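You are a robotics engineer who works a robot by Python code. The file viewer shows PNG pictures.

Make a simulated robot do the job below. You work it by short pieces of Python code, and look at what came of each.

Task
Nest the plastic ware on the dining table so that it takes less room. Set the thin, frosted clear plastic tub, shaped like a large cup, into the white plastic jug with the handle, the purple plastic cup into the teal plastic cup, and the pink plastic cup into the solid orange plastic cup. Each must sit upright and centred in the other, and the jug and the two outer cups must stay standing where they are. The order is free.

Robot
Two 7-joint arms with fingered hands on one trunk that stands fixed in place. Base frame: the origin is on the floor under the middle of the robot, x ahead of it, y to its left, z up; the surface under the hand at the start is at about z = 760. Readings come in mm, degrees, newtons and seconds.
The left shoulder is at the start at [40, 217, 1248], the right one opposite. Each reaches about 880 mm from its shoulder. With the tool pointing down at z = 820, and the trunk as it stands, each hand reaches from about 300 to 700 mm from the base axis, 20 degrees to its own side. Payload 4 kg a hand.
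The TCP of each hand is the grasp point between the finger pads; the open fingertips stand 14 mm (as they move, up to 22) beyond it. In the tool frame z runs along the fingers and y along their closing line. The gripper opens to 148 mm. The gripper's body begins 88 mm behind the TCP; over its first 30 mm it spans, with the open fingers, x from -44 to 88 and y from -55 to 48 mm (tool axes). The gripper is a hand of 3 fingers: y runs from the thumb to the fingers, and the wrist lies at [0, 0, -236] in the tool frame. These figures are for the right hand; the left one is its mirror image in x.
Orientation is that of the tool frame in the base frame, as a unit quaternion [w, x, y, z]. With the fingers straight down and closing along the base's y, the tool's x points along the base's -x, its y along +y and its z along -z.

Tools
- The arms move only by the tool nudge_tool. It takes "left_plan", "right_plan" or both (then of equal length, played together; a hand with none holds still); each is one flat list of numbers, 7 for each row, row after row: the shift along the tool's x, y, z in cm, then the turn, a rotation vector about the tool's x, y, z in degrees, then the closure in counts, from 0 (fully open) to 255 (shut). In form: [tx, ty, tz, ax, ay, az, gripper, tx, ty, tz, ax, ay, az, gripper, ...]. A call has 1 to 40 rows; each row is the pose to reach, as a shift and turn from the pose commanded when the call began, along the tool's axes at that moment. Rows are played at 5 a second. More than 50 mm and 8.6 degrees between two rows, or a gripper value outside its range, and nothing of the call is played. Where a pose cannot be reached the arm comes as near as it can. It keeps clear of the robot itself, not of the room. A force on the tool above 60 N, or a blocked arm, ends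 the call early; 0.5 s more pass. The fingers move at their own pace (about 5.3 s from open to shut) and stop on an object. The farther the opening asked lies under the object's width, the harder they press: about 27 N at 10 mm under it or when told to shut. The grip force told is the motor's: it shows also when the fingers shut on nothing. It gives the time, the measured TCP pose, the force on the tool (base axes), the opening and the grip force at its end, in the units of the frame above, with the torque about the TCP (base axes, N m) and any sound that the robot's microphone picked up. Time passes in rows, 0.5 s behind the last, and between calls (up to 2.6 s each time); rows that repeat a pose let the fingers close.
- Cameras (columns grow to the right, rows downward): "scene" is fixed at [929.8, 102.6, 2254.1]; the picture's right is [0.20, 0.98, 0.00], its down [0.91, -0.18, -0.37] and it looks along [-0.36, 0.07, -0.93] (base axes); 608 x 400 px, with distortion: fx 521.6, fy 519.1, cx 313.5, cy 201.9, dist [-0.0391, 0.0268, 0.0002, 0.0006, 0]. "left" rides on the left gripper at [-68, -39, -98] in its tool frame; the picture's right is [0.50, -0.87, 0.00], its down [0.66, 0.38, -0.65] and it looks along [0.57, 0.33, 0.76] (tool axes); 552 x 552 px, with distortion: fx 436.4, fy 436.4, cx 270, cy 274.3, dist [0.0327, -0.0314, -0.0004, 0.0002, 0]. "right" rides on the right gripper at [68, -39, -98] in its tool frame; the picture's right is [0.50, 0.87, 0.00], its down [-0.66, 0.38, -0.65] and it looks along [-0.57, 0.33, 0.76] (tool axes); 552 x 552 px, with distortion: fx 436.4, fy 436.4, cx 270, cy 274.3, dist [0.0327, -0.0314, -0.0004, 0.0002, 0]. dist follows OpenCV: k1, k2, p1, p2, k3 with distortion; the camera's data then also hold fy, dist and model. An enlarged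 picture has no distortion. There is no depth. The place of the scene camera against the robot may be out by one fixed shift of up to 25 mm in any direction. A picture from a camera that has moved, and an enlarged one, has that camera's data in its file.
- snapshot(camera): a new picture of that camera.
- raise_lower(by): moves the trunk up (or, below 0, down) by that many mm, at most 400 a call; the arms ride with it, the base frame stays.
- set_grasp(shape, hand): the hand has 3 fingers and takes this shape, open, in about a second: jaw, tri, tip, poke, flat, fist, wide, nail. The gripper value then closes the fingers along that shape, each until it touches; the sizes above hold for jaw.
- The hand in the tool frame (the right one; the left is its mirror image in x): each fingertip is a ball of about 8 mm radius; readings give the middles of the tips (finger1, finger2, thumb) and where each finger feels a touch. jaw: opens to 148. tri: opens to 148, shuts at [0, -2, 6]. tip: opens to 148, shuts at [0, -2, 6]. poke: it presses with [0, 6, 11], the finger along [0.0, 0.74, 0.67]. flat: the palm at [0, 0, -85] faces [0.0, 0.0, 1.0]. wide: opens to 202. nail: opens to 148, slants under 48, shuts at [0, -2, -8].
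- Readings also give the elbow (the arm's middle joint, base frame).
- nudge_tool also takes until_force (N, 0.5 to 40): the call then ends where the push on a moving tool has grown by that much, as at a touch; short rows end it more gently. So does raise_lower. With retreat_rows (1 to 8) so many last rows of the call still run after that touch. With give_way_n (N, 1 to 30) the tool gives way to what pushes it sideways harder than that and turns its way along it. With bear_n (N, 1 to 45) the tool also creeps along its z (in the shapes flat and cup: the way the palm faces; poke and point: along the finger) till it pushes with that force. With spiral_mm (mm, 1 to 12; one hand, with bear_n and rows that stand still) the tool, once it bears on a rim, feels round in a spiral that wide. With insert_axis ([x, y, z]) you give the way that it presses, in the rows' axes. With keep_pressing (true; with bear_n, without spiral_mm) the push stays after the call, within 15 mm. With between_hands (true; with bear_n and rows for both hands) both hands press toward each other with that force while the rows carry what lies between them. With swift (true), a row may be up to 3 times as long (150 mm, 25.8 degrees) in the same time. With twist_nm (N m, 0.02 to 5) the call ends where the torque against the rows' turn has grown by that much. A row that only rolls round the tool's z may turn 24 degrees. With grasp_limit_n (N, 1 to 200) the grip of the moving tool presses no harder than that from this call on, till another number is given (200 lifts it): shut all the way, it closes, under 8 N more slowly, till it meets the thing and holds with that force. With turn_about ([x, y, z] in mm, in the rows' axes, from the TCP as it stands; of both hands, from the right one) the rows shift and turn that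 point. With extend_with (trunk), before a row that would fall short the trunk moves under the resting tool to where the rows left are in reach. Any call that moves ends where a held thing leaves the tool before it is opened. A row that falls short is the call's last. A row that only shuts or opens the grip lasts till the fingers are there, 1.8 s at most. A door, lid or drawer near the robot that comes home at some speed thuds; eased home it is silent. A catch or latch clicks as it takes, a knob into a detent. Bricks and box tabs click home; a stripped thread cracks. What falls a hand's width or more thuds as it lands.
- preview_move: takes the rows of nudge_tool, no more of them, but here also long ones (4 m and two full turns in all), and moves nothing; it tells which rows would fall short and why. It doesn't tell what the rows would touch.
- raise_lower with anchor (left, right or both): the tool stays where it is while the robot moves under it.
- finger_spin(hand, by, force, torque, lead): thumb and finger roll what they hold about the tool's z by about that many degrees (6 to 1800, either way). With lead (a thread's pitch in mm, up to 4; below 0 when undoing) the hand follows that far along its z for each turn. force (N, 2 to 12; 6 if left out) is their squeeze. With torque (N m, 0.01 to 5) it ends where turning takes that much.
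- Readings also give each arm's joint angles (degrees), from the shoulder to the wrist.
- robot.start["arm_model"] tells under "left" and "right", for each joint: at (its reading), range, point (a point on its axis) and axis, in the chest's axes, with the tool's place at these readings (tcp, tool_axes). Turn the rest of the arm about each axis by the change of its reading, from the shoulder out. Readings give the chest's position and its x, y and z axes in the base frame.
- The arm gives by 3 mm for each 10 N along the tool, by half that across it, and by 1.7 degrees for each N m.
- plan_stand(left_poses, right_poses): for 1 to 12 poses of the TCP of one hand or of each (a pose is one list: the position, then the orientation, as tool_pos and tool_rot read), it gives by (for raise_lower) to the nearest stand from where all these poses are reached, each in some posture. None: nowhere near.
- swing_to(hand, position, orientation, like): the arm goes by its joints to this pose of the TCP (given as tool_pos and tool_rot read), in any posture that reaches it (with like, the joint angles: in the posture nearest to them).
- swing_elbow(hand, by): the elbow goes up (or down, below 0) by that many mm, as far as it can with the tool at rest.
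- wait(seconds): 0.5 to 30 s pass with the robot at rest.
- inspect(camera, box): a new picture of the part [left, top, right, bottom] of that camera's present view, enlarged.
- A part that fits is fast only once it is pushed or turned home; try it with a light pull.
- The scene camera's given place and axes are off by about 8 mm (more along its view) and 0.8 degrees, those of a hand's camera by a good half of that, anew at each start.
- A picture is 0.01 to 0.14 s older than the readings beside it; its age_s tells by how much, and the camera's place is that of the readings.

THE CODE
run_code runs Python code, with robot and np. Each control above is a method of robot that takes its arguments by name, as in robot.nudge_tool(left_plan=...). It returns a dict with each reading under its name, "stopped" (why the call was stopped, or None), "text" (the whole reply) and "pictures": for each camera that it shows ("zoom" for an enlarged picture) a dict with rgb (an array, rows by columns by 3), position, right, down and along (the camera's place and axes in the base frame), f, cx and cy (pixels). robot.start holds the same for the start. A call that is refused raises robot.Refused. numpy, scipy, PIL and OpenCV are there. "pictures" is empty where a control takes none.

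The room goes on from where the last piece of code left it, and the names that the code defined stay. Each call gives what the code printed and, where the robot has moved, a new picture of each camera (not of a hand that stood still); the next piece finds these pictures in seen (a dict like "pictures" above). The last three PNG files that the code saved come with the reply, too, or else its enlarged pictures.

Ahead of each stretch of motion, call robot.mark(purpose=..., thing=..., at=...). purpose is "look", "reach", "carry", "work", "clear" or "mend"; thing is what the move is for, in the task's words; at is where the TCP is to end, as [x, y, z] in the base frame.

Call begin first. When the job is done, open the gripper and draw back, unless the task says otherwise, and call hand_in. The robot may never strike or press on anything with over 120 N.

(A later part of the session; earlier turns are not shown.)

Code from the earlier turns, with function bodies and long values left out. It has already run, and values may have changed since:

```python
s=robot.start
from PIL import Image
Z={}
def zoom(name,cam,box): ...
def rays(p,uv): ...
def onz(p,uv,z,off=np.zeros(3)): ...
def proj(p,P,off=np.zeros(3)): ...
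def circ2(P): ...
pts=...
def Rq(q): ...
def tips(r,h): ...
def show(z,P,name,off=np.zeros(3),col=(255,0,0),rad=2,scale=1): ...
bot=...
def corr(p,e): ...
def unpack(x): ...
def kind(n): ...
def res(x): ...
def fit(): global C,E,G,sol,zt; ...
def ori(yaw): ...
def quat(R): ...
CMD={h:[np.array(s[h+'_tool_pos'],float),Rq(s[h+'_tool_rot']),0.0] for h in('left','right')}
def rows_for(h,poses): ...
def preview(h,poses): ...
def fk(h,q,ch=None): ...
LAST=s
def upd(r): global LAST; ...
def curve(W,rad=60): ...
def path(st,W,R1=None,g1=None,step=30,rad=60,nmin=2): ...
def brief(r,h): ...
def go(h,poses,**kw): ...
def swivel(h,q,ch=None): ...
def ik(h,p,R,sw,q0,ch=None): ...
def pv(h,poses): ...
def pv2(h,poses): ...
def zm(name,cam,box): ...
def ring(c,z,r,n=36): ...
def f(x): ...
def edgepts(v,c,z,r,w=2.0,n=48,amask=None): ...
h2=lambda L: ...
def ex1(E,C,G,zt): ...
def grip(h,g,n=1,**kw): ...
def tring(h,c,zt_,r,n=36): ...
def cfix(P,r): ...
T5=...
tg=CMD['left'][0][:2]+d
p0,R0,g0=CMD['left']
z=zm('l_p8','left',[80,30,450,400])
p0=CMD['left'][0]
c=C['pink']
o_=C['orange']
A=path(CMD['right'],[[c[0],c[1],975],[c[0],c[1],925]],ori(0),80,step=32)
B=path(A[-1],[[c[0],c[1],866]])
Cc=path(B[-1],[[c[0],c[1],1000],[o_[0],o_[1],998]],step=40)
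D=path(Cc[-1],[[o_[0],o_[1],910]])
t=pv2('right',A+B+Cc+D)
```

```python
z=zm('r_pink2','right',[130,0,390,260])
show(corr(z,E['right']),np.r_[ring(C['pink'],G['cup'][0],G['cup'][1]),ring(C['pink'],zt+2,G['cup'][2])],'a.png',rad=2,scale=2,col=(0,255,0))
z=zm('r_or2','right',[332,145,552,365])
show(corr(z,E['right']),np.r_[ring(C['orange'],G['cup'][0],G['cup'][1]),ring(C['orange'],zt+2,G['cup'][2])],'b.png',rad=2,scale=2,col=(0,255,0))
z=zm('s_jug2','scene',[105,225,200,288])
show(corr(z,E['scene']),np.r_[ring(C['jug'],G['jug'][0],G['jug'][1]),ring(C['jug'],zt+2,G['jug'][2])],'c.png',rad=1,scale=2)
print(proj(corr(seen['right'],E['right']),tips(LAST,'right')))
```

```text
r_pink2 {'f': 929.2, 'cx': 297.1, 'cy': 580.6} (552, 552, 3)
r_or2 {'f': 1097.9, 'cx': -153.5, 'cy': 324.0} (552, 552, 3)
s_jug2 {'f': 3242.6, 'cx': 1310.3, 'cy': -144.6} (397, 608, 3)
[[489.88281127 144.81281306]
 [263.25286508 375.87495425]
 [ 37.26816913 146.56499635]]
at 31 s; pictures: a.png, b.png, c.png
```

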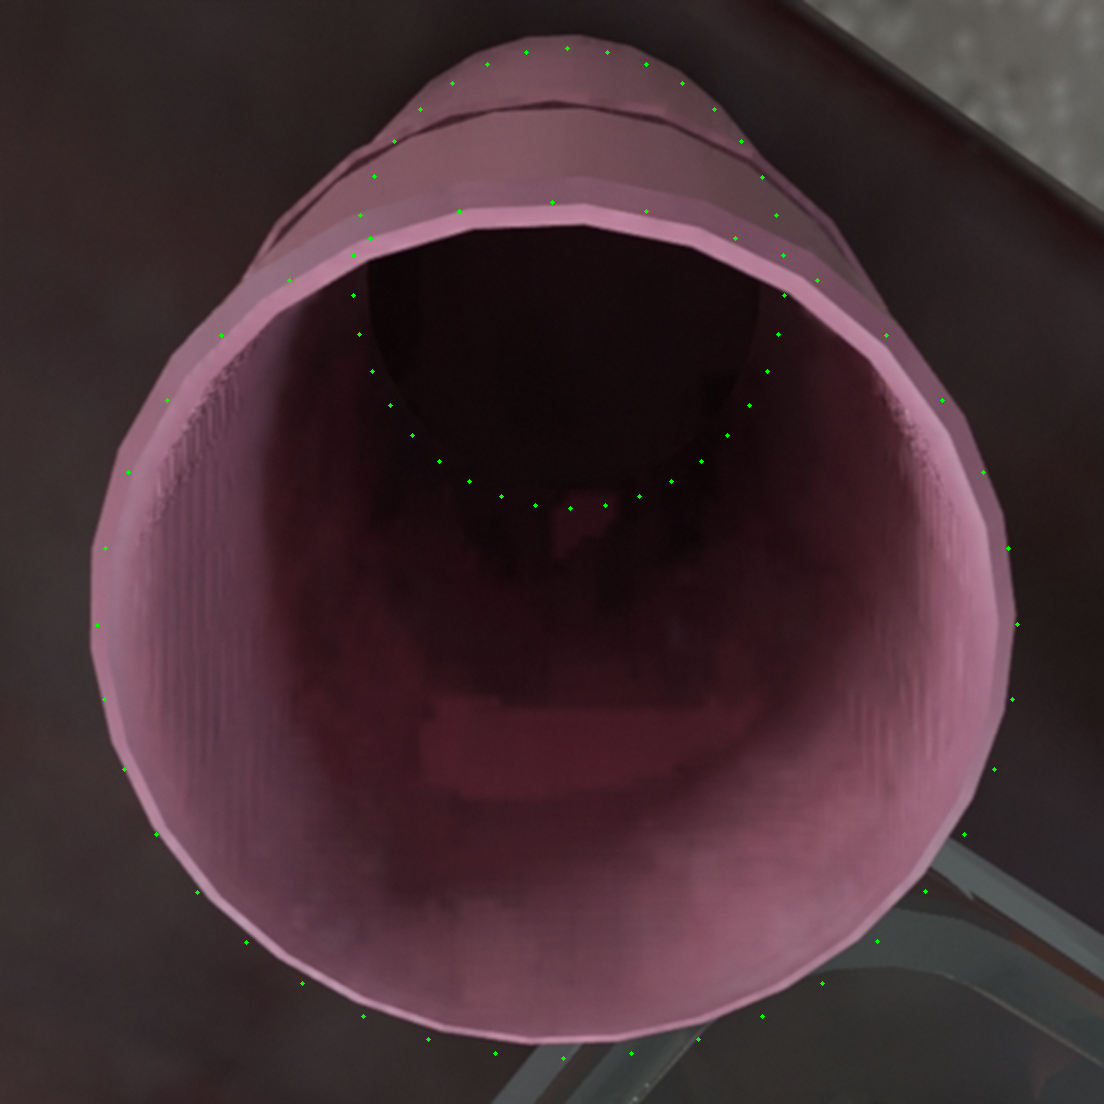

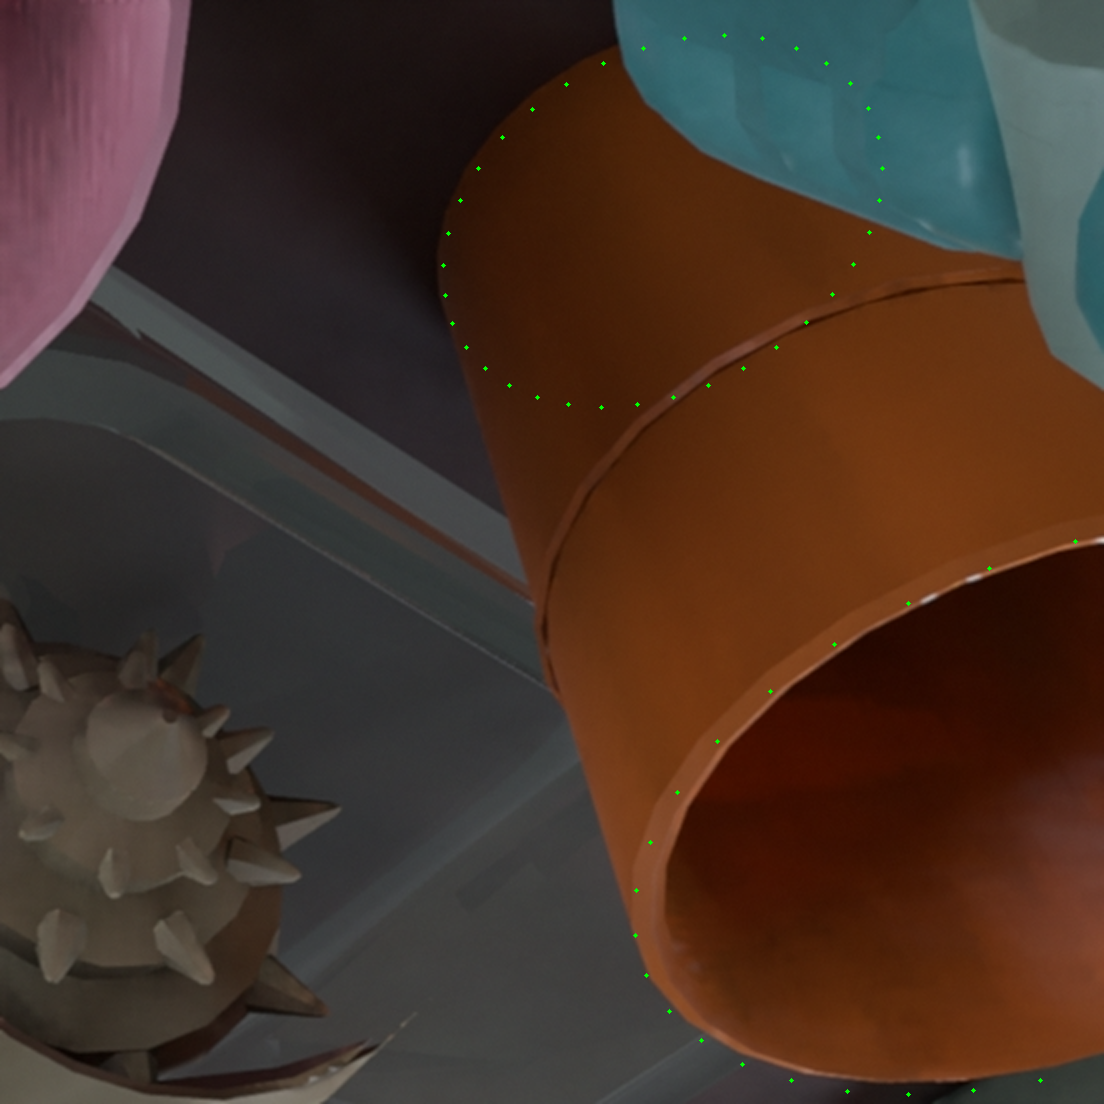

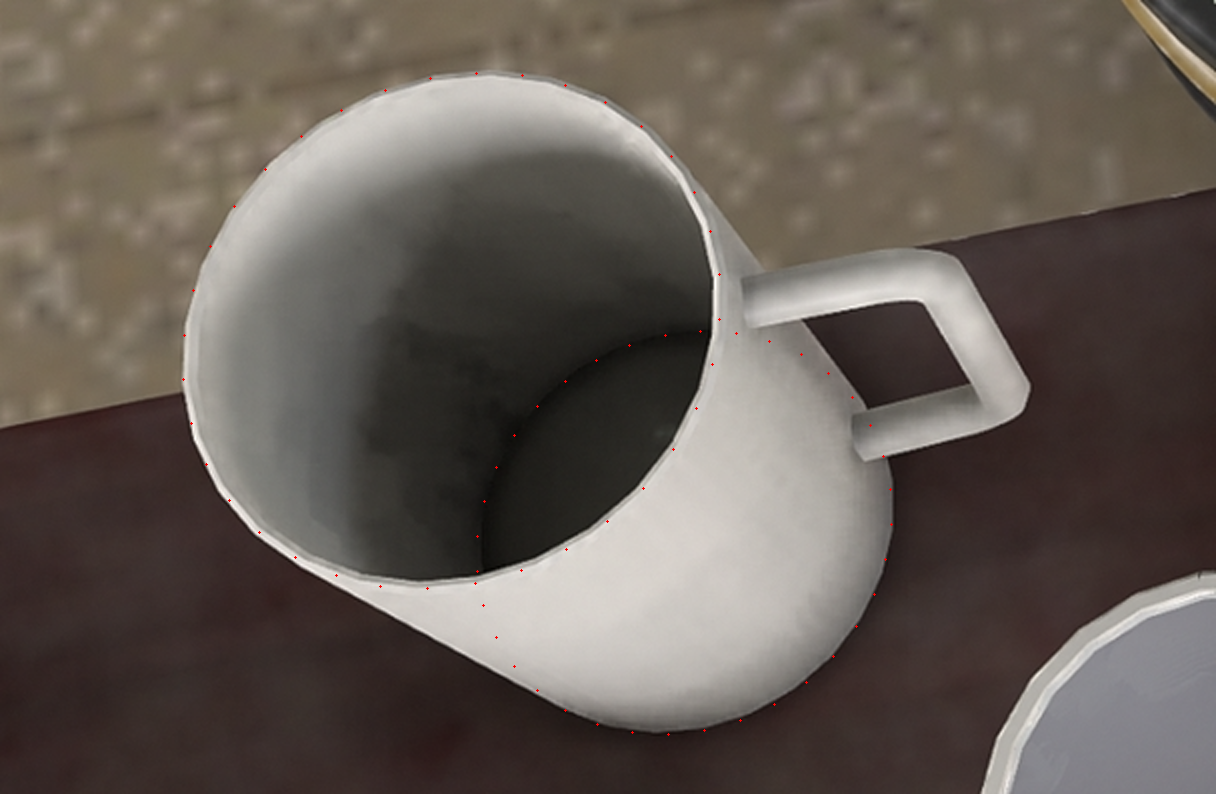

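```python
pts[('pink','r_pink2')]=h2([(585,176),(464,181),(350,215),(252,274),(173,355),(120,450),(92,551),(90,648),(112,746),(154,830),(210,903),(279,962),(358,1005),(442,1032),(530,1044),(619,1042),(704,1024),(784,993),(860,944),(923,879),(973,801),(1005,714),(1016,617),(1002,514),(964,416),(898,326),(810,251),(703,201)])
bot[('pink','r_pink2')]=h2([(432,80),(477,53),(525,37),(580,35),(632,45),(680,70),(720,108)])
pts[('orange','r_or2')]=h2([(1085,520),(980,552),(878,598),(785,658),(712,728),(660,800),(635,870),(633,930),(655,985),(695,1030),(750,1060),(820,1076),(900,1082),(985,1077),(1070,1062)])
bot[('orange','r_or2')]=h2([(600,52),(535,90),(485,140),(452,195),(438,250)])
pts[('jug','s_jug2')]=h2([(490,71),(555,80),(615,105),(663,143),(697,197),(716,255),(720,320),(706,385),(680,447),(635,502),(578,546),(515,574),(445,587),(378,585),(310,566),(256,533),(213,483),(190,425),(183,360),(194,290),(220,228),(262,170),(320,122),(400,84)])
bot[('jug','s_jug2')]=h2([(891,490),(886,560),(855,630),(800,685),(730,720),(660,731),(590,720)])
pts[('teal','l_teal5')]=T5
fit()
c=C['pink']; print(circ2(onz(corr(Z['r_pink2'],E['right']),pts[('pink','r_pink2')],G['cup'][0])))
c=cfix(onz(corr(Z['r_pink2'],E['right']),pts[('pink','r_pink2')],G['cup'][0]),G['cup'][1])
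robot.mark(purpose='reach',thing='pink plastic cup',at=[float(c[0]),float(c[1]),864])
A=path(CMD['right'],[[c[0],c[1],890],[c[0],c[1],864]],g1=95,step=16)
r=go('right',A)
```

```text
cost 46.640668796747484 n 423 table 759.5 1.7
scene [21.75 -6.3  -4.76 -0.28 -0.33  0.5 ] [3.7 3.5 2.4 0.2 0.2 0.1]
left [ 4.78 -5.13 -4.72 -0.4  -0.27 -0.13] [0.9 1.3 1.6 0.1 0.1 0.1]
right [ 2.54  0.31 10.27  0.03  0.09 -0.13] [1.  1.5 1.3 0.1 0.1 0.1]
pink [438.05 -10.38] [0.9 0.9]
orange [437.82 139.66] [0.9 0.8]
purple [447.33 269.19] [0.7 0.8]
teal [529.4  621.99] [0.8 1. ]
tub [ 585.08 -119.29] [1. 1.]
jug [ 458.58 -260.07] [1.8 1.8]
cup [871.31  37.9   27.94] [1.7 0.1 0.4]
tub [885.48  54.97  39.97] [2.  0.2 0.4]
jug [934.27  57.02  48.96] [4.5 0.3 1.5]
(np.float64(438.11684304222683), np.float64(-10.359619182716415), np.float64(38.194179326100574), np.float64(0.09991644295928793))
stopped: None
  t 32.4
  right_tool_pos [436.8, -8.5, 865.6]
  right_tool_rot [-0.001, -0.001, 1.0, -0.001]
  right_ft_force [-0.1, -0.2, 0.4]
  right_wrist_torque [-0.02, -0.02, -0.03]
  right_grip_width 92.5
  right_grasp_force 0.0
  right_shape jaw
  right_fingertips [[46.7, 26.3, 6.0], [-47.6, 27.1, 6.2], [-0.4, -54.3, 6.1]]
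  right_joint angles [68.9, 15.2, -88.4, 99.5, -145.7, 108.5, 139.3]
  right_elbow [373.2, -283.2, 1117.2]
  chest position [7.2, 2.4, 1245.7]
at 32 s; pictures: scene, right
```

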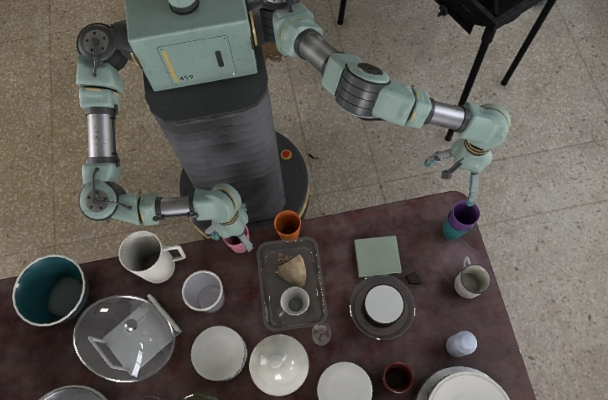

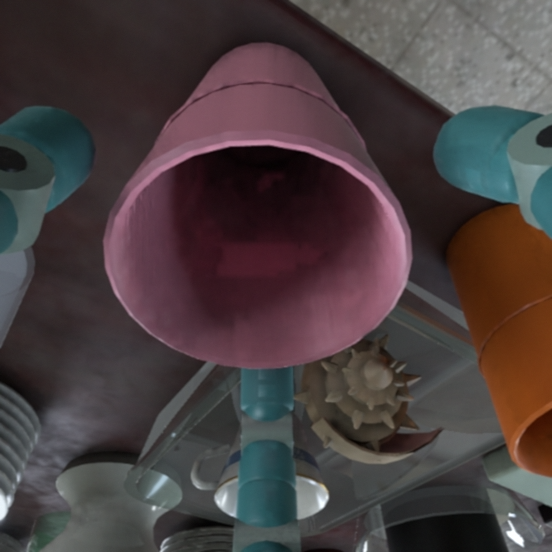

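```python
r=grip('right',255,1,grasp_limit_n=8); zg=CMD['right'][0][2]
if 60<r['right_grip_width']<80 and r['right_grasp_force']>5:
    c=C['orange']; p0=CMD['right'][0]
    A=path(CMD['right'],[[p0[0],p0[1],1008],[c[0],c[1]-25,1008],[c[0],c[1],996]],step=28,rad=55)
    robot.mark(purpose='carry',thing='pink plastic cup',at=[float(c[0]),float(c[1]),917])
    r=go('right',A)
    z=zm('r_or5','right',[175,0,355,180])
    im=np.r_[ring(C['orange'],G['cup'][0],G['cup'][1]),tring('right',[0,0],zg-zt-2,G['cup'][2])]
    show(corr(z,E['right']),im,'a.png',rad=2,scale=2,col=(0,255,0))
    z=zm('r_p5','right',[90,30,440,380])
    show(corr(z,E['right']),np.r_[tring('right',[0,0],zg-G['cup'][0],G['cup'][1]),tring('right',[0,0],zg-zt-2,G['cup'][2])],'b.png',rad=2,scale=2,col=(0,255,0))
```

```text
stopped: None
  t 34.0
  right_tool_pos [436.7, -8.7, 865.5]
  right_tool_rot [-0.001, -0.001, 1.0, -0.001]
  right_ft_force [-0.6, 0.7, -0.1]
  right_mean force [-0.09, -0.01, 0.04]
  right_wrist_torque [-0.02, 0.0, 0.03]
  right_grip_width 64.3
  right_grasp_force 8.5
  right_shape jaw
  right_fingertips [[35.7, 19.9, 5.8], [-36.7, 21.0, 5.6], [-0.3, -39.2, 6.1]]
  right_touch [[30.0, 17.2, 4.6], [-30.8, 18.6, 5.4], [-1.5, -33.8, 6.1]]
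  right_joint angles [68.8, 15.3, -88.4, 99.5, -145.7, 108.5, 139.3]
  right_elbow [373.2, -283.2, 1117.2]
  chest position [7.3, 2.5, 1245.7]
stopped: None
  t 37.5
  right_tool_pos [438.5, 137.2, 995.2]
  right_tool_rot [-0.002, -0.001, 1.0, -0.001]
  right_ft_force [-1.1, -0.4, -0.9]
  right_wrist_torque [-0.01, -0.03, 0.01]
  right_grip_width 64.4
  right_grasp_force 8.2
  right_shape jaw
  right_fingertips [[35.7, 19.9, 5.8], [-36.7, 21.0, 5.6], [-0.3, -39.2, 6.1]]
  right_touch [[28.8, 17.3, 5.4], [-31.6, 17.8, 5.9], [-1.5, -33.8, 4.3]]
  right_joint angles [83.6, -7.1, -84.0, 82.2, -137.1, 117.9, 139.0]
  right_elbow [398.6, -146.6, 1212.1]
  chest position [4.9, 3.2, 1246.6]
r_or5 {'f': 1342.0, 'cx': 291.3, 'cy': 838.7} (552, 552, 3)
r_p5 {'f': 691.8, 'cx': 283.8, 'cy': 384.4} (552, 552, 3)
at 38 s; pictures: scene, right, a.png, b.png
```

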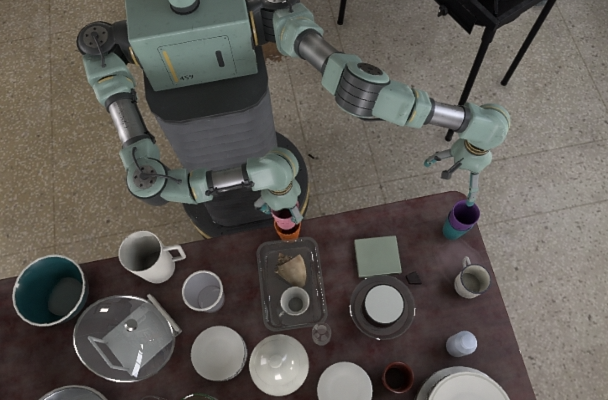

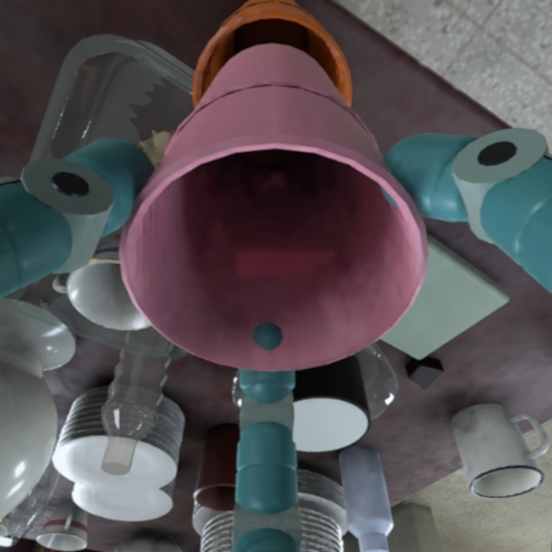

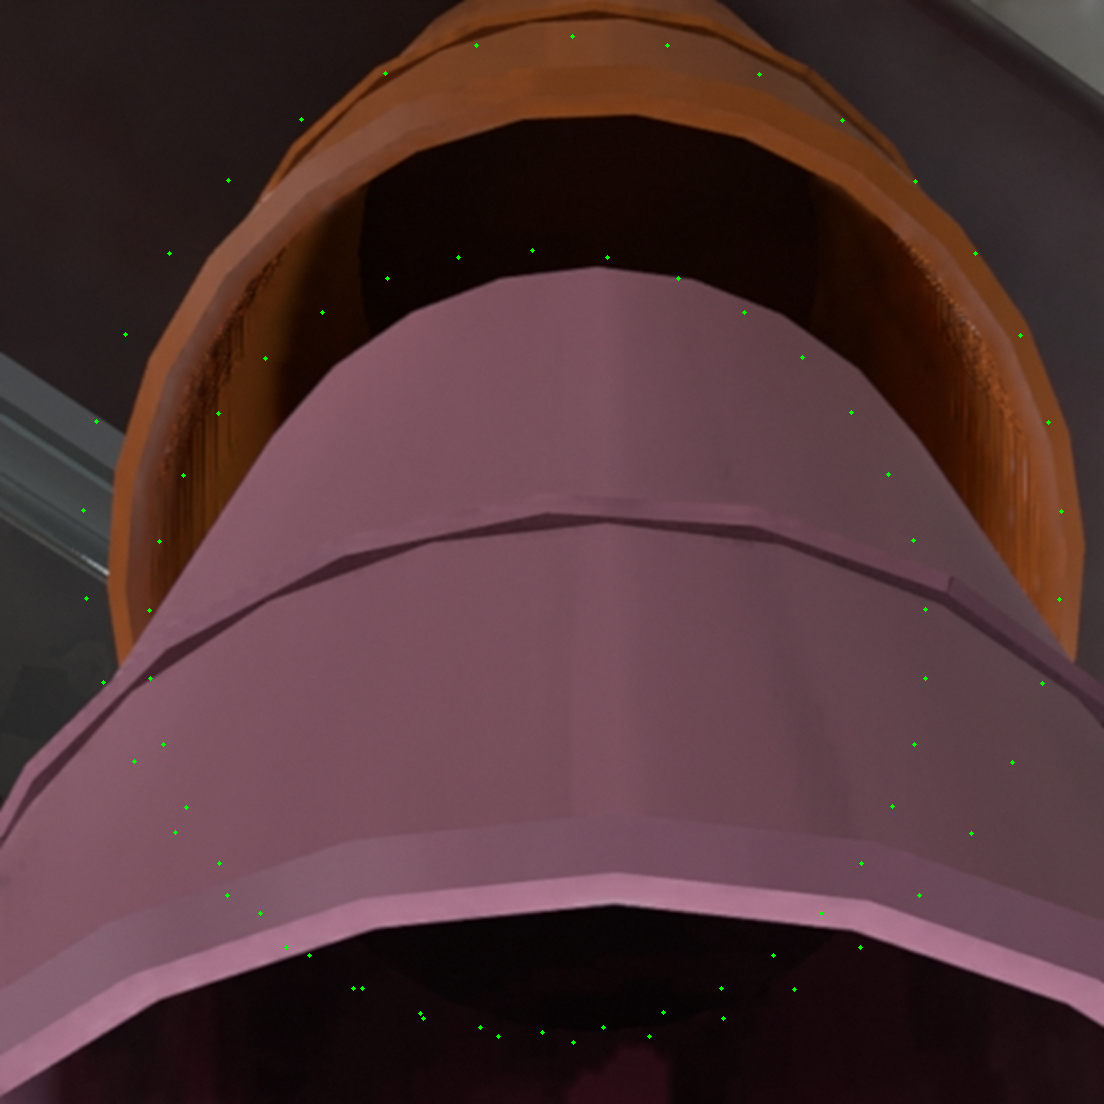

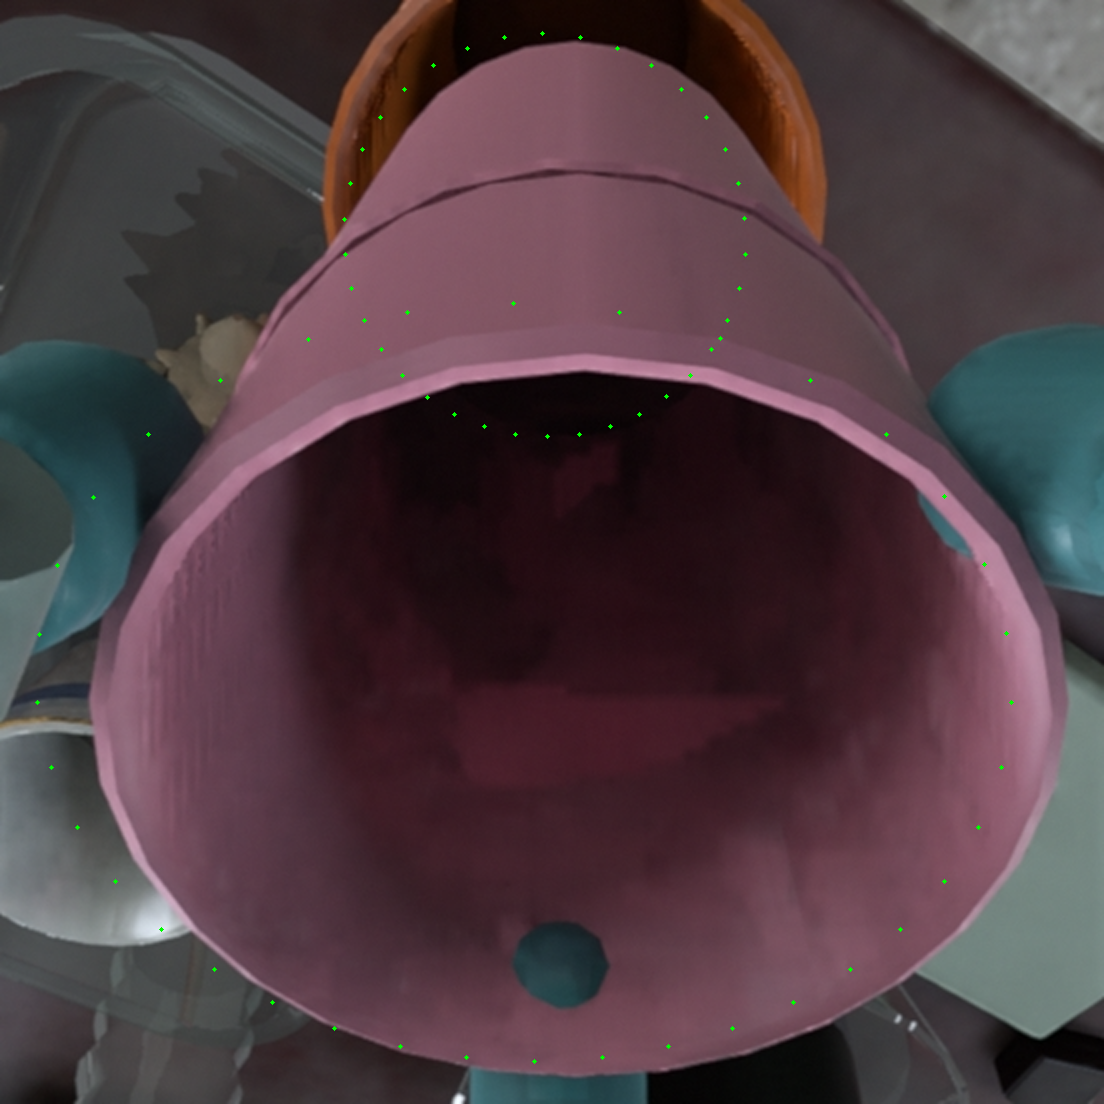

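```python
O5=h2([(117,660),(108,578),(117,468),(150,358),(209,256),(292,168),(398,103),(519,67),(643,63),(766,92),(876,151),(965,232),(1030,330),(1070,438),(1084,547),(1077,650)])
PB=h2([(272,437),(335,367),(413,312),(502,278),(598,267),(694,279),(783,315),(860,370),(921,440)])
PR=h2([(585,324),(446,337),(319,379),(215,449),(143,531),(102,618),(90,706),(102,790),(135,865),(184,928),(245,982),(318,1023),(398,1053),(483,1071),(570,1077),(657,1073),(745,1055),(826,1026),(901,986),(966,932),(1018,866),(1054,790),(1067,706),(1058,617),(1020,527),(948,444),(848,377),(723,335)])
zc=CMD['right'][0][2]
P=onz(corr(Z['r_or5'],E['right']),O5,G['cup'][0]); print('orange',circ2(P)); ct=cfix(P,G['cup'][1])
P=onz(corr(Z['r_or5'],E['right']),PB,zc-(zg-zt-2)); print('pink bottom',circ2(P)); cb=cfix(P,G['cup'][2])
P=onz(corr(Z['r_p5'],E['right']),PR,zc-(zg-G['cup'][0])); print('pink rim',circ2(P)); cr=cfix(P,G['cup'][1])
print(ct-cb,ct-cr)
d=ct-(0.7*cb+0.3*cr); tg=CMD['right'][0][:2]+d; print(tg)
if np.linalg.norm(d)<5:
    A=path(CMD['right'],[[tg[0],tg[1],982],[tg[0],tg[1],934]],step=14,rad=10)
    r=go('right',A); print(CMD['right'][0][:2]-tg)
    R0=CMD['right'][1]
    A=[(np.array([tg[0],tg[1],zz]),R0,255) for zz in np.arange(931,895,-2.5)]
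    r=go('right',A,until_force=4)
    z=zm('s_or7','scene',[240,190,335,252])
```

```text
orange (np.float64(438.2798435234017), np.float64(142.02430437483713), np.float64(37.99749689038816), np.float64(0.04049906794632805))
pink bottom (np.float64(437.21944633948806), np.float64(141.25408032949633), np.float64(28.280087422604147), np.float64(0.02197628301579724))
pink rim (np.float64(438.07971431504234), np.float64(141.7949555545286), np.float64(38.59203015339679), np.float64(0.1536478745471003))
[1.29846645 0.90223268] [0.09134037 0.1682825 ]
[439.43632862 137.88204763]
stopped: None
  t 39.3
  right_tool_pos [442.2, 139.8, 934.0]
  right_tool_rot [-0.002, -0.001, 1.0, -0.001]
  right_ft_force [-0.3, -0.7, -0.4]
  right_wrist_torque [-0.02, 0.03, -0.02]
  right_grip_width 64.4
  right_grasp_force 7.5
  right_shape jaw
  right_fingertips [[35.7, 19.9, 5.8], [-36.7, 21.0, 5.6], [-0.3, -39.2, 6.1]]
  right_touch [[30.1, 19.4, 4.8], [-30.4, 18.6, 5.9], [-1.6, -34.1, 4.4]]
  right_joint angles [76.7, -7.7, -86.2, 79.3, -141.5, 113.6, 138.8]
  right_elbow [387.4, -138.6, 1167.2]
  chest position [4.8, 3.4, 1246.4]
[2.76367138 1.91795237]
stopped: stopped in row 8 (right hand): the force on the tool changed by as much as was asked; the commanded pose now lies on the row's line, as far along as the tool got
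  t 41.4
  right_tool_pos [438.7, 137.5, 920.8]
  right_tool_rot [-0.002, -0.001, 1.0, -0.001]
  right_ft_force [-0.1, 0.1, -0.3]
  right_wrist_torque [-0.03, 0.03, 0.0]
  right_grip_width 64.5
  right_grasp_force 7.9
  right_shape jaw
  right_fingertips [[35.7, 19.9, 5.8], [-36.7, 21.0, 5.6], [-0.3, -39.2, 6.1]]
  right_touch [[29.9, 18.7, 4.2], [-30.8, 18.6, 5.3], [-2.0, -34.5, 5.1]]
  right_joint angles [75.3, -7.2, -86.9, 79.8, -142.2, 112.6, 139.5]
  right_elbow [388.6, -138.7, 1153.8]
  chest position [5.1, 3.4, 1246.4]
s_or7 {'f': 3317.0, 'cx': 469.7, 'cy': 75.9} (397, 608, 3)
at 41 s; pictures: scene, right, 136_zoom.png
```

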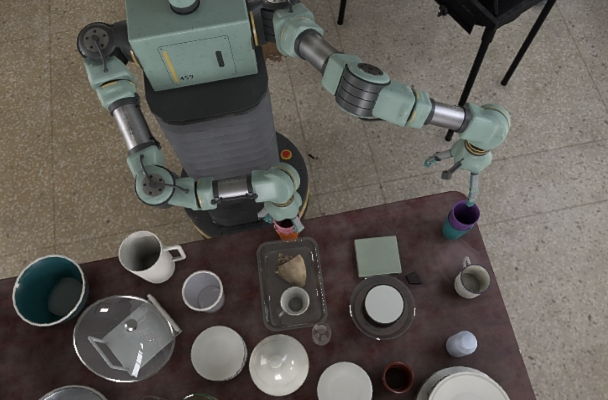

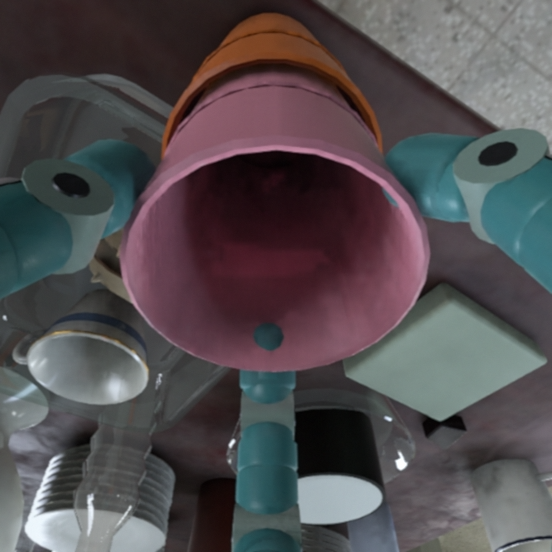

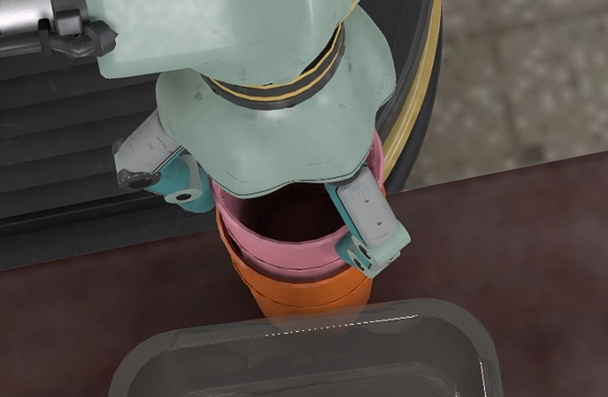

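```python
robot.mark(purpose='clear',thing='pink plastic cup',at=[439,137,985])
r=grip('right',90,1)
def tri(obs):
    A=np.zeros((3,3)); b=np.zeros(3)
    for p,uv in obs:
        d=rays(p,uv)[0]; M=np.eye(3)-np.outer(d,d); A+=M; b+=M@p['position']
    X=np.linalg.solve(A,b); return X,[np.round(proj(p,X)[0]-uv,1) for p,uv in obs]
print(tri([(corr(s['pictures']['scene'],E['scene']),(179,331)),(corr(s['pictures']['right'],E['right']),(56,70))]))
z=zm('s_tubarea','scene',[105,240,285,390])
c=C['tub']
P=[[c[0]+rr*np.cos(a),c[1]+rr*np.sin(a),zz] for a in np.radians([30,150,270]) for rr,zz in((75,872),(85,872),(95,920))]
show(corr(z,E['scene']),P,'a.png',scale=2)
```

```text
stopped: None
  t 42.6
  right_tool_pos [439.5, 136.2, 921.3]
  right_tool_rot [-0.001, -0.001, 1.0, -0.001]
  right_ft_force [-0.3, -1.0, -0.1]
  right_mean force [-0.25, 0.1, 0.31]
  right_wrist_torque [0.01, 0.04, 0.0]
  right_grip_width 95.3
  right_grasp_force 0.1
  right_shape jaw
  right_fingertips [[47.4, 27.9, 6.1], [-48.4, 28.7, 5.6], [0.8, -55.8, 6.2]]
  right_joint angles [75.2, -7.1, -86.9, 80.0, -142.3, 112.5, 139.6]
  right_elbow [384.8, -142.5, 1157.6]
  chest position [4.8, 3.3, 1246.5]
(array([ 661.50062641, -216.17911923,  786.17952849]), [array([-0.3,  0. ]), array([0.9, 0.4])])
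s_tubarea {'f': 1357.2, 'cx': 615.0, 'cy': -99.8} (397, 608, 3)
at 43 s; pictures: scene, right, a.png
```

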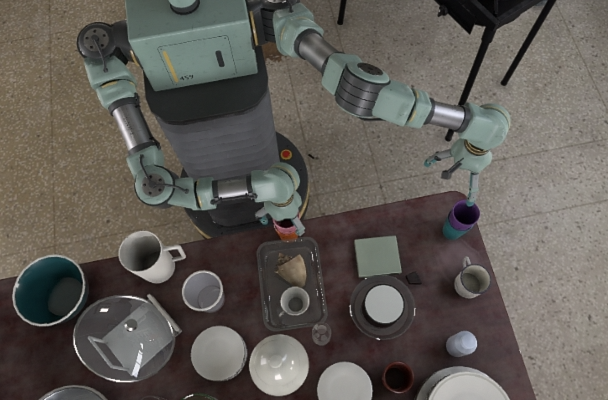

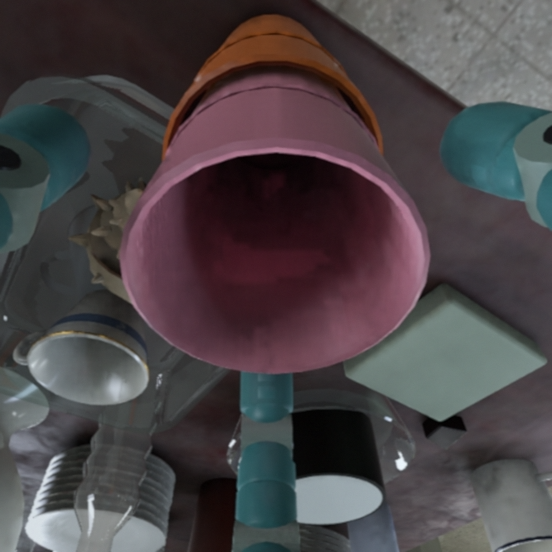

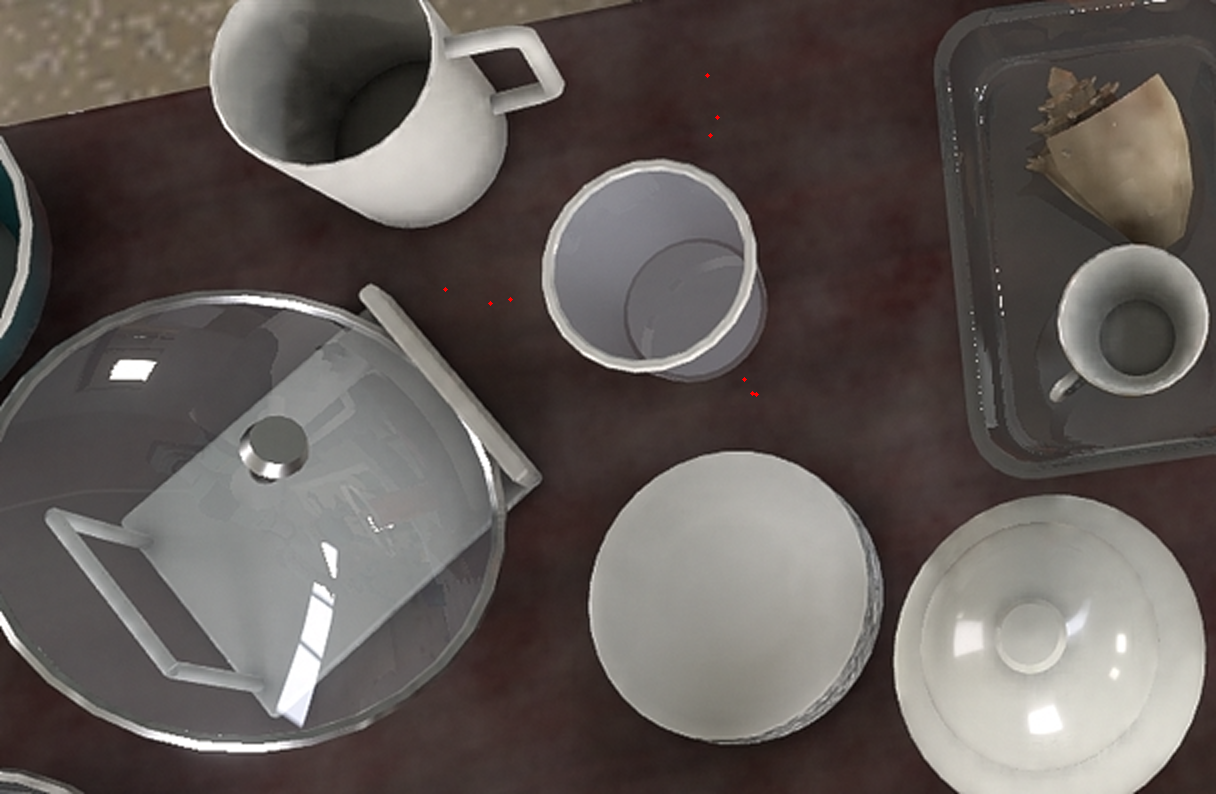

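```python
c=C['tub']; j=C['jug']; p0=CMD['right'][0]
A=path(CMD['right'],[p0+[0,0,75],[c[0],c[1],990],[c[0],c[1],945]],ori(0),20,step=35,rad=45)
B=path(A[-1],[[c[0],c[1],880]],step=45); Cc=path(B[-1],[[c[0],c[1],1095],[j[0],j[1],1085]],step=48); D=path(Cc[-1],[[j[0],j[1],945]],step=48)
t=pv2('right',A+B+Cc+D); print(len(A),len(B),len(Cc),len(D),t)
if t[0].startswith('every'):
    robot.mark(purpose='reach',thing='frosted clear plastic tub',at=[float(c[0]),float(c[1]),880])
    r=go('right',A)
    z=zm('r_tub2','right',[85,0,445,360])
    show(corr(z,E['right']),np.r_[ring(C['tub'],G['tub'][0],G['tub'][1]),ring(C['tub'],zt+2,G['tub'][2])],'a.png',rad=2,scale=2)
    z=zm('s_or9','scene',[240,185,335,250]); Image.fromarray(z['rgb']).save('b.png')
```

```text
17 3 12 5 ('every row is in reach', [455.0, -260.0, 937.0], [937.0, 937.0, 937.0])
stopped: None
  t 46.5
  right_tool_pos [582.7, -120.8, 944.0]
  right_tool_rot [-0.002, -0.001, 1.0, -0.001]
  right_ft_force [-0.1, 0.2, 0.1]
  right_wrist_torque [-0.01, 0.01, 0.0]
  right_grip_width 134.6
  right_grasp_force 0.1
  right_shape jaw
  right_fingertips [[67.1, 37.6, 6.2], [-66.2, 38.6, 6.2], [0.5, -75.7, 6.8]]
  right_joint angles [81.4, 22.0, -86.5, 75.1, -131.8, 106.8, 109.1]
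  right_elbow [384.4, -326.0, 1196.0]
  chest position [5.5, 1.7, 1245.5]
r_tub2 {'f': 672.8, 'cx': 283.5, 'cy': 419.5} (552, 552, 3)
s_or9 {'f': 3163.4, 'cx': 462.0, 'cy': 103.0} (397, 608, 3)
at 46 s; pictures: scene, right, a.png, b.png
```

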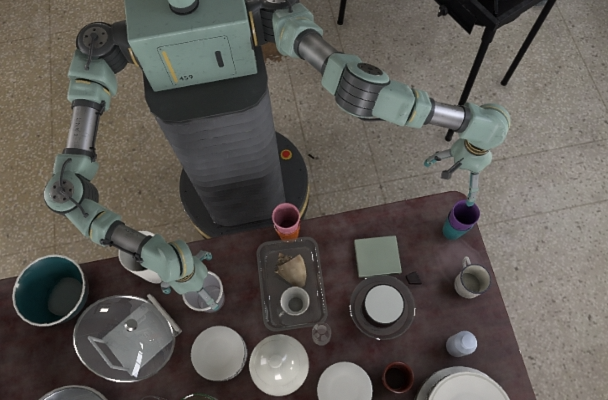

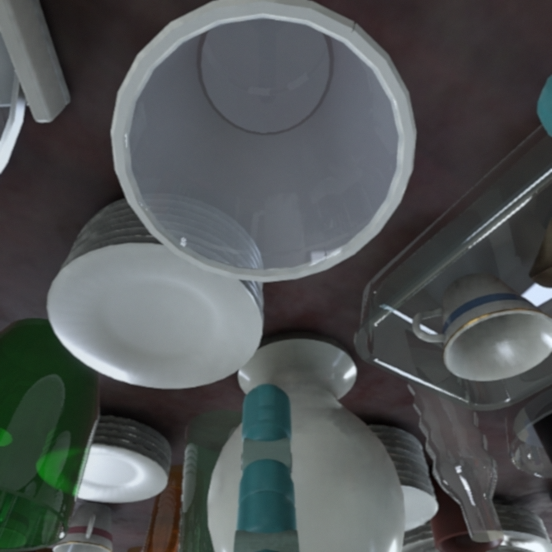

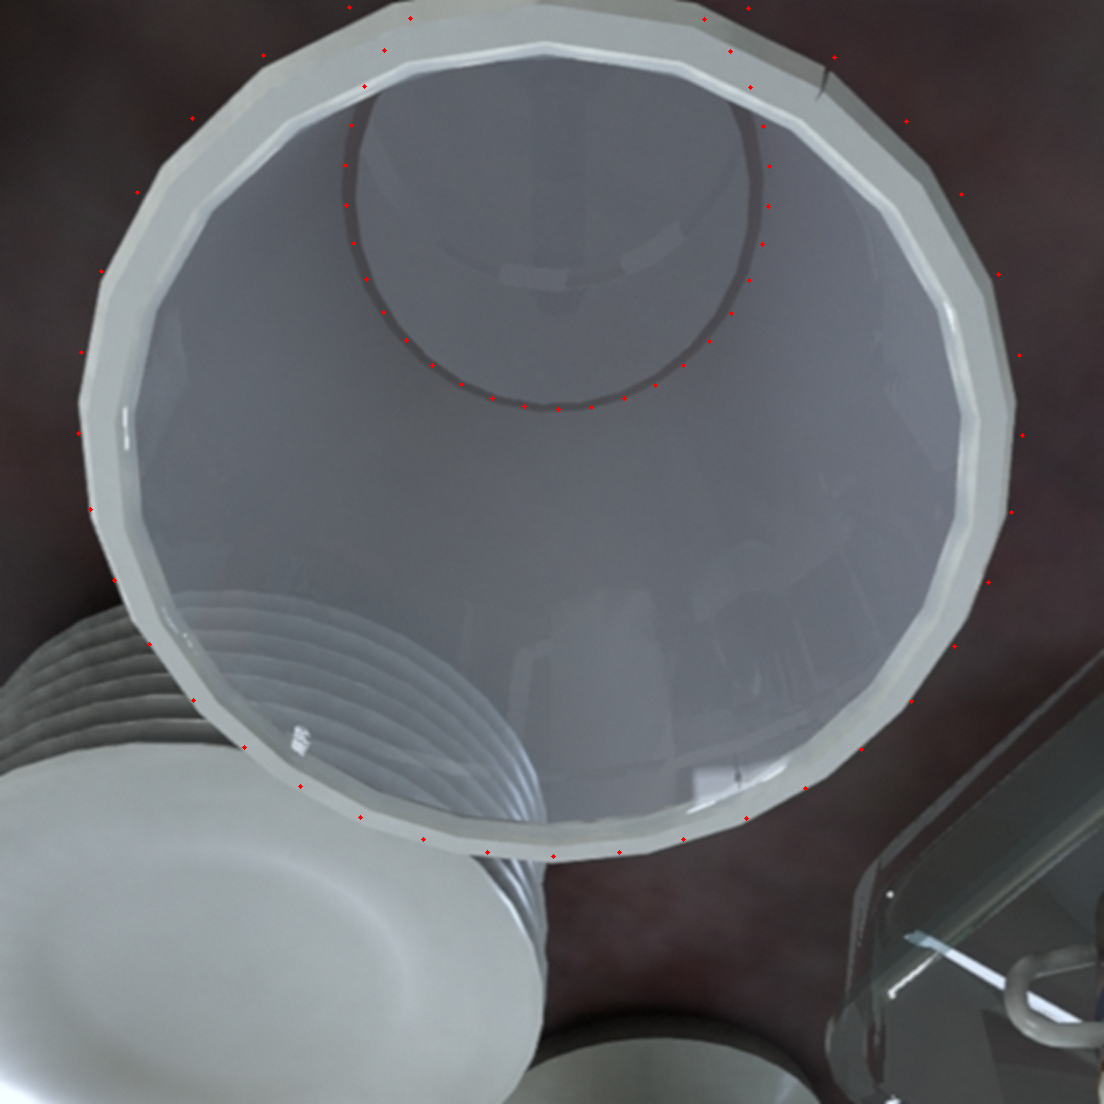

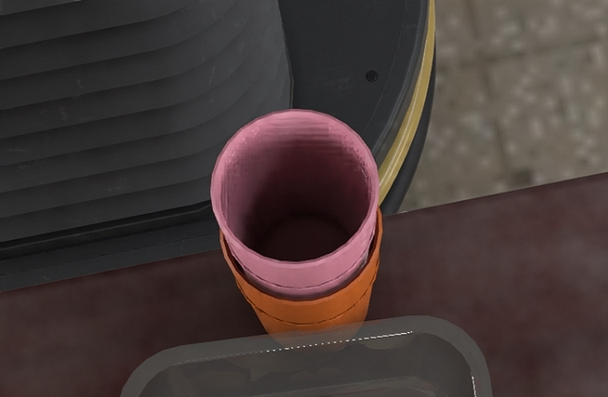

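```python
pts[('tub','r_tub2')]=h2([(400,2),(263,69),(162,166),(101,281),(79,403),(91,520),(129,624),(193,710),(268,777),(356,825),(453,853),(552,863),(650,853),(744,822),(830,775),(906,707),(968,622),(1006,518),(1017,402),(994,283),(930,165),(829,65),(695,2)])
bot[('tub','r_tub2')]=h2([(348,135),(342,195),(357,270),(395,338),(460,391),(545,412),(640,394),(715,335),(755,255),(763,180),(757,125)])
pts[('orange','r_or5')]=O5
fit()
P=onz(corr(Z['r_tub2'],E['right']),pts[('tub','r_tub2')],G['tub'][0]); print(circ2(P)); c=cfix(P,G['tub'][1])
zg=G['tub'][0]-3.5
robot.mark(purpose='reach',thing='frosted clear plastic tub',at=[float(c[0]),float(c[1]),float(zg)])
A=path(CMD['right'],[[c[0],c[1]-1,912],[c[0],c[1]-1,zg]],g1=38,step=15)
r=go('right',A)
```

```text
cost 57.70645377848982 n 473 table 758.4 1.7
scene [23.55 -7.7  -7.27 -0.35 -0.39  0.51] [3.5 3.4 2.2 0.2 0.1 0.1]
left [ 4.36 -5.33 -3.92 -0.36 -0.26 -0.13] [0.9 1.3 1.5 0.1 0.1 0.1]
right [ 1.74 -1.42  9.19 -0.22  0.09 -0.15] [0.9 1.4 1.2 0.1 0.1 0.1]
pink [437.92 -11.29] [0.9 0.8]
orange [437.83 140.06] [0.9 0.8]
purple [447.45 269.43] [0.7 0.8]
teal [529.57 622.71] [0.8 1. ]
tub [ 585.63 -120.24] [0.9 0.8]
jug [ 458.4  -261.46] [1.8 1.7]
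cup [870.13  38.05  28.24] [1.6 0.1 0.4]
tub [885.07  55.17  40.17] [1.7 0.2 0.3]
jug [932.99  57.21  49.35] [4.5 0.3 1.5]
(np.float64(585.8151716841817), np.float64(-120.26291101883248), np.float64(55.2631114941918), np.float64(0.23352539680366013))
stopped: None
  t 48.3
  right_tool_pos [587.7, -118.4, 882.5]
  right_tool_rot [-0.001, -0.001, 1.0, -0.001]
  right_ft_force [-1.4, -0.5, 0.3]
  right_wrist_torque [0.0, -0.01, -0.03]
  right_grip_width 124.5
  right_grasp_force 0.1
  right_shape jaw
  right_fingertips [[61.4, 35.4, 6.1], [-61.1, 34.5, 5.7], [0.7, -71.3, 5.4]]
  right_joint angles [75.3, 19.9, -86.7, 70.0, -133.5, 100.5, 109.4]
  right_elbow [380.4, -310.8, 1160.5]
  chest position [5.4, 1.8, 1245.5]
at 48 s; pictures: scene, right
```

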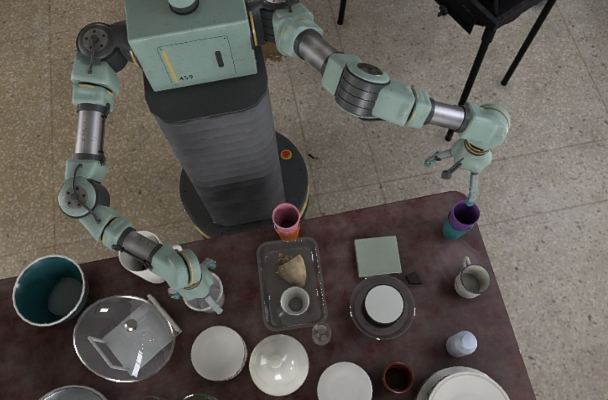

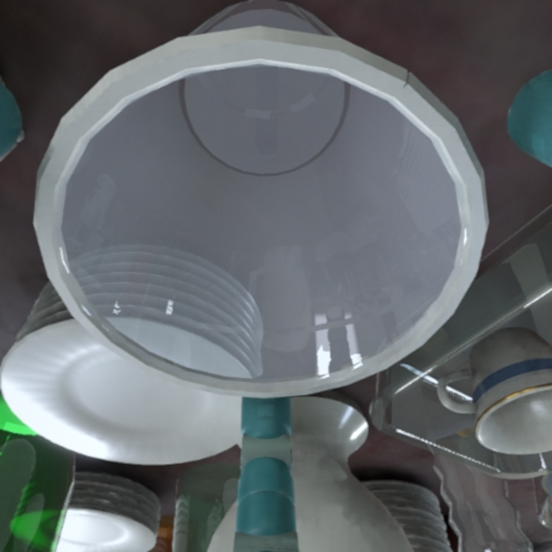

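```python
r=grip('right',255,1,grasp_limit_n=5); zg=CMD['right'][0][2]
z=zm('s_tub3','scene',[160,255,250,320])
```

```text
stopped: None
  t 50.4
  right_tool_pos [587.8, -118.3, 882.6]
  right_tool_rot [-0.001, -0.001, 1.0, -0.001]
  right_ft_force [0.5, 0.5, 0.6]
  right_mean force [-0.07, 0.13, -0.05]
  right_wrist_torque [0.0, 0.02, 0.01]
  right_grip_width 94.7
  right_grasp_force 5.2
  right_shape jaw
  right_fingertips [[47.5, 25.8, 6.4], [-48.4, 26.4, 5.6], [0.0, -58.1, 6.6]]
  right_touch [[42.3, 24.9, 5.2], [-42.7, 25.7, 4.4], [-0.3, -51.9, 2.1]]
  right_joint angles [75.3, 19.9, -86.7, 69.9, -133.5, 100.5, 109.4]
  right_elbow [380.4, -310.8, 1160.5]
  chest position [5.5, 1.8, 1245.5]
s_tub3 {'f': 3143.1, 'cx': 960.5, 'cy': -321.8} (397, 608, 3)
at 50 s; pictures: scene, right, 149_zoom.png
```

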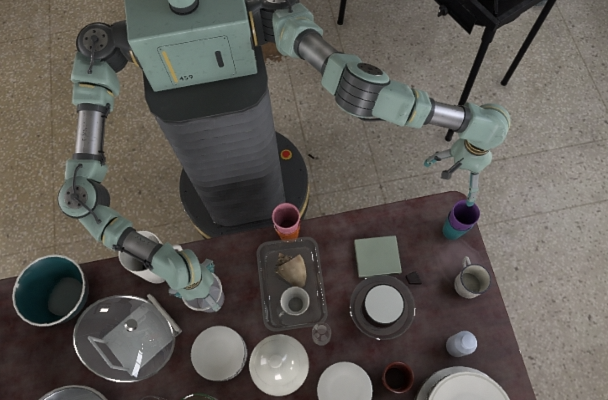

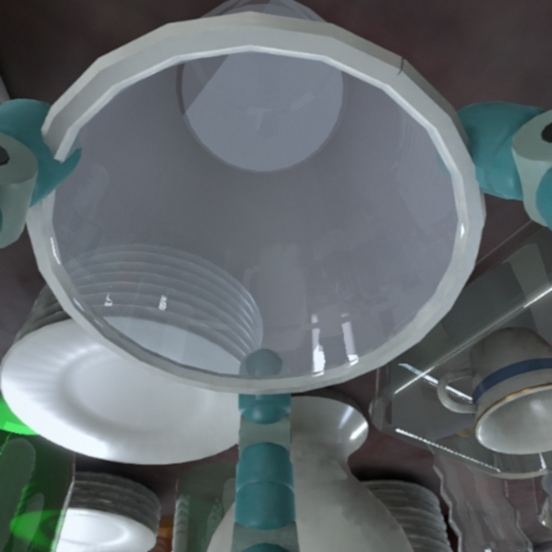

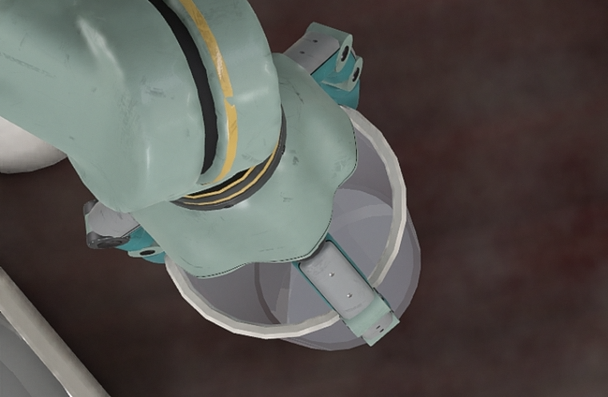

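```python
j=C['jug']; p0=CMD['right'][0]
A=path(CMD['right'],[[p0[0],p0[1],1095],[j[0]+20,j[1]+22,1095],[j[0]+2,j[1]+3,1080]],step=32,rad=70)
print(len(A),pv2('right',A))
robot.mark(purpose='carry',thing='frosted clear plastic tub',at=[float(j[0]),float(j[1]),950])
r=go('right',A)
z=zm('r_jug5','right',[120,0,410,290])
show(corr(z,E['right']),np.r_[ring(C['jug'],G['jug'][0],G['jug'][1])],'a.png',rad=2,scale=2)
z=zm('s_jug5','scene',[95,210,205,290])
show(corr(z,E['scene']),np.r_[ring(C['jug'],G['jug'][0],G['jug'][1]),tring('right',[0,0],zg-zt-2,G['tub'][2])],'b.png',rad=1,scale=2)
z=zm('r_tub5','right',[0,0,510,510])
show(corr(z,E['right']),np.r_[tring('right',[0,0],zg-G['tub'][0],G['tub'][1]),tring('right',[0,0],zg-zt-2,G['tub'][2])],'c.png',rad=2,scale=2)
```

```text
18 ('every row is in reach', [456.7, -261.7, 1071.3], [1071.0, 1072.0, 1071.0])
stopped: None
  t 54.5
  right_tool_pos [457.7, -260.1, 1076.0]
  right_tool_rot [-0.001, -0.001, 1.0, -0.001]
  right_ft_force [-0.5, 0.9, -0.2]
  right_wrist_torque [0.0, 0.01, 0.0]
  right_grip_width 94.9
  right_grasp_force 5.2
  right_shape jaw
  right_fingertips [[47.6, 27.2, 5.7], [-48.4, 26.4, 5.6], [0.5, -56.9, 6.8]]
  right_touch [[43.0, 25.4, 5.0], [-42.4, 26.0, 4.7], [0.0, -51.3, 1.5]]
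  right_joint angles [94.9, 51.4, -83.6, 111.0, -125.5, 121.9, 108.2]
  right_elbow [292.7, -483.9, 1271.5]
  chest position [5.5, -0.0, 1244.9]
r_jug5 {'f': 833.3, 'cx': 285.4, 'cy': 520.5} (552, 552, 3)
s_jug5 {'f': 2555.0, 'cx': 1109.5, 'cy': -40.1} (397, 608, 3)
r_tub5 {'f': 475.6, 'cx': 292.2, 'cy': 296.6} (552, 552, 3)
at 55 s; pictures: scene, right, a.png, b.png, c.png
```

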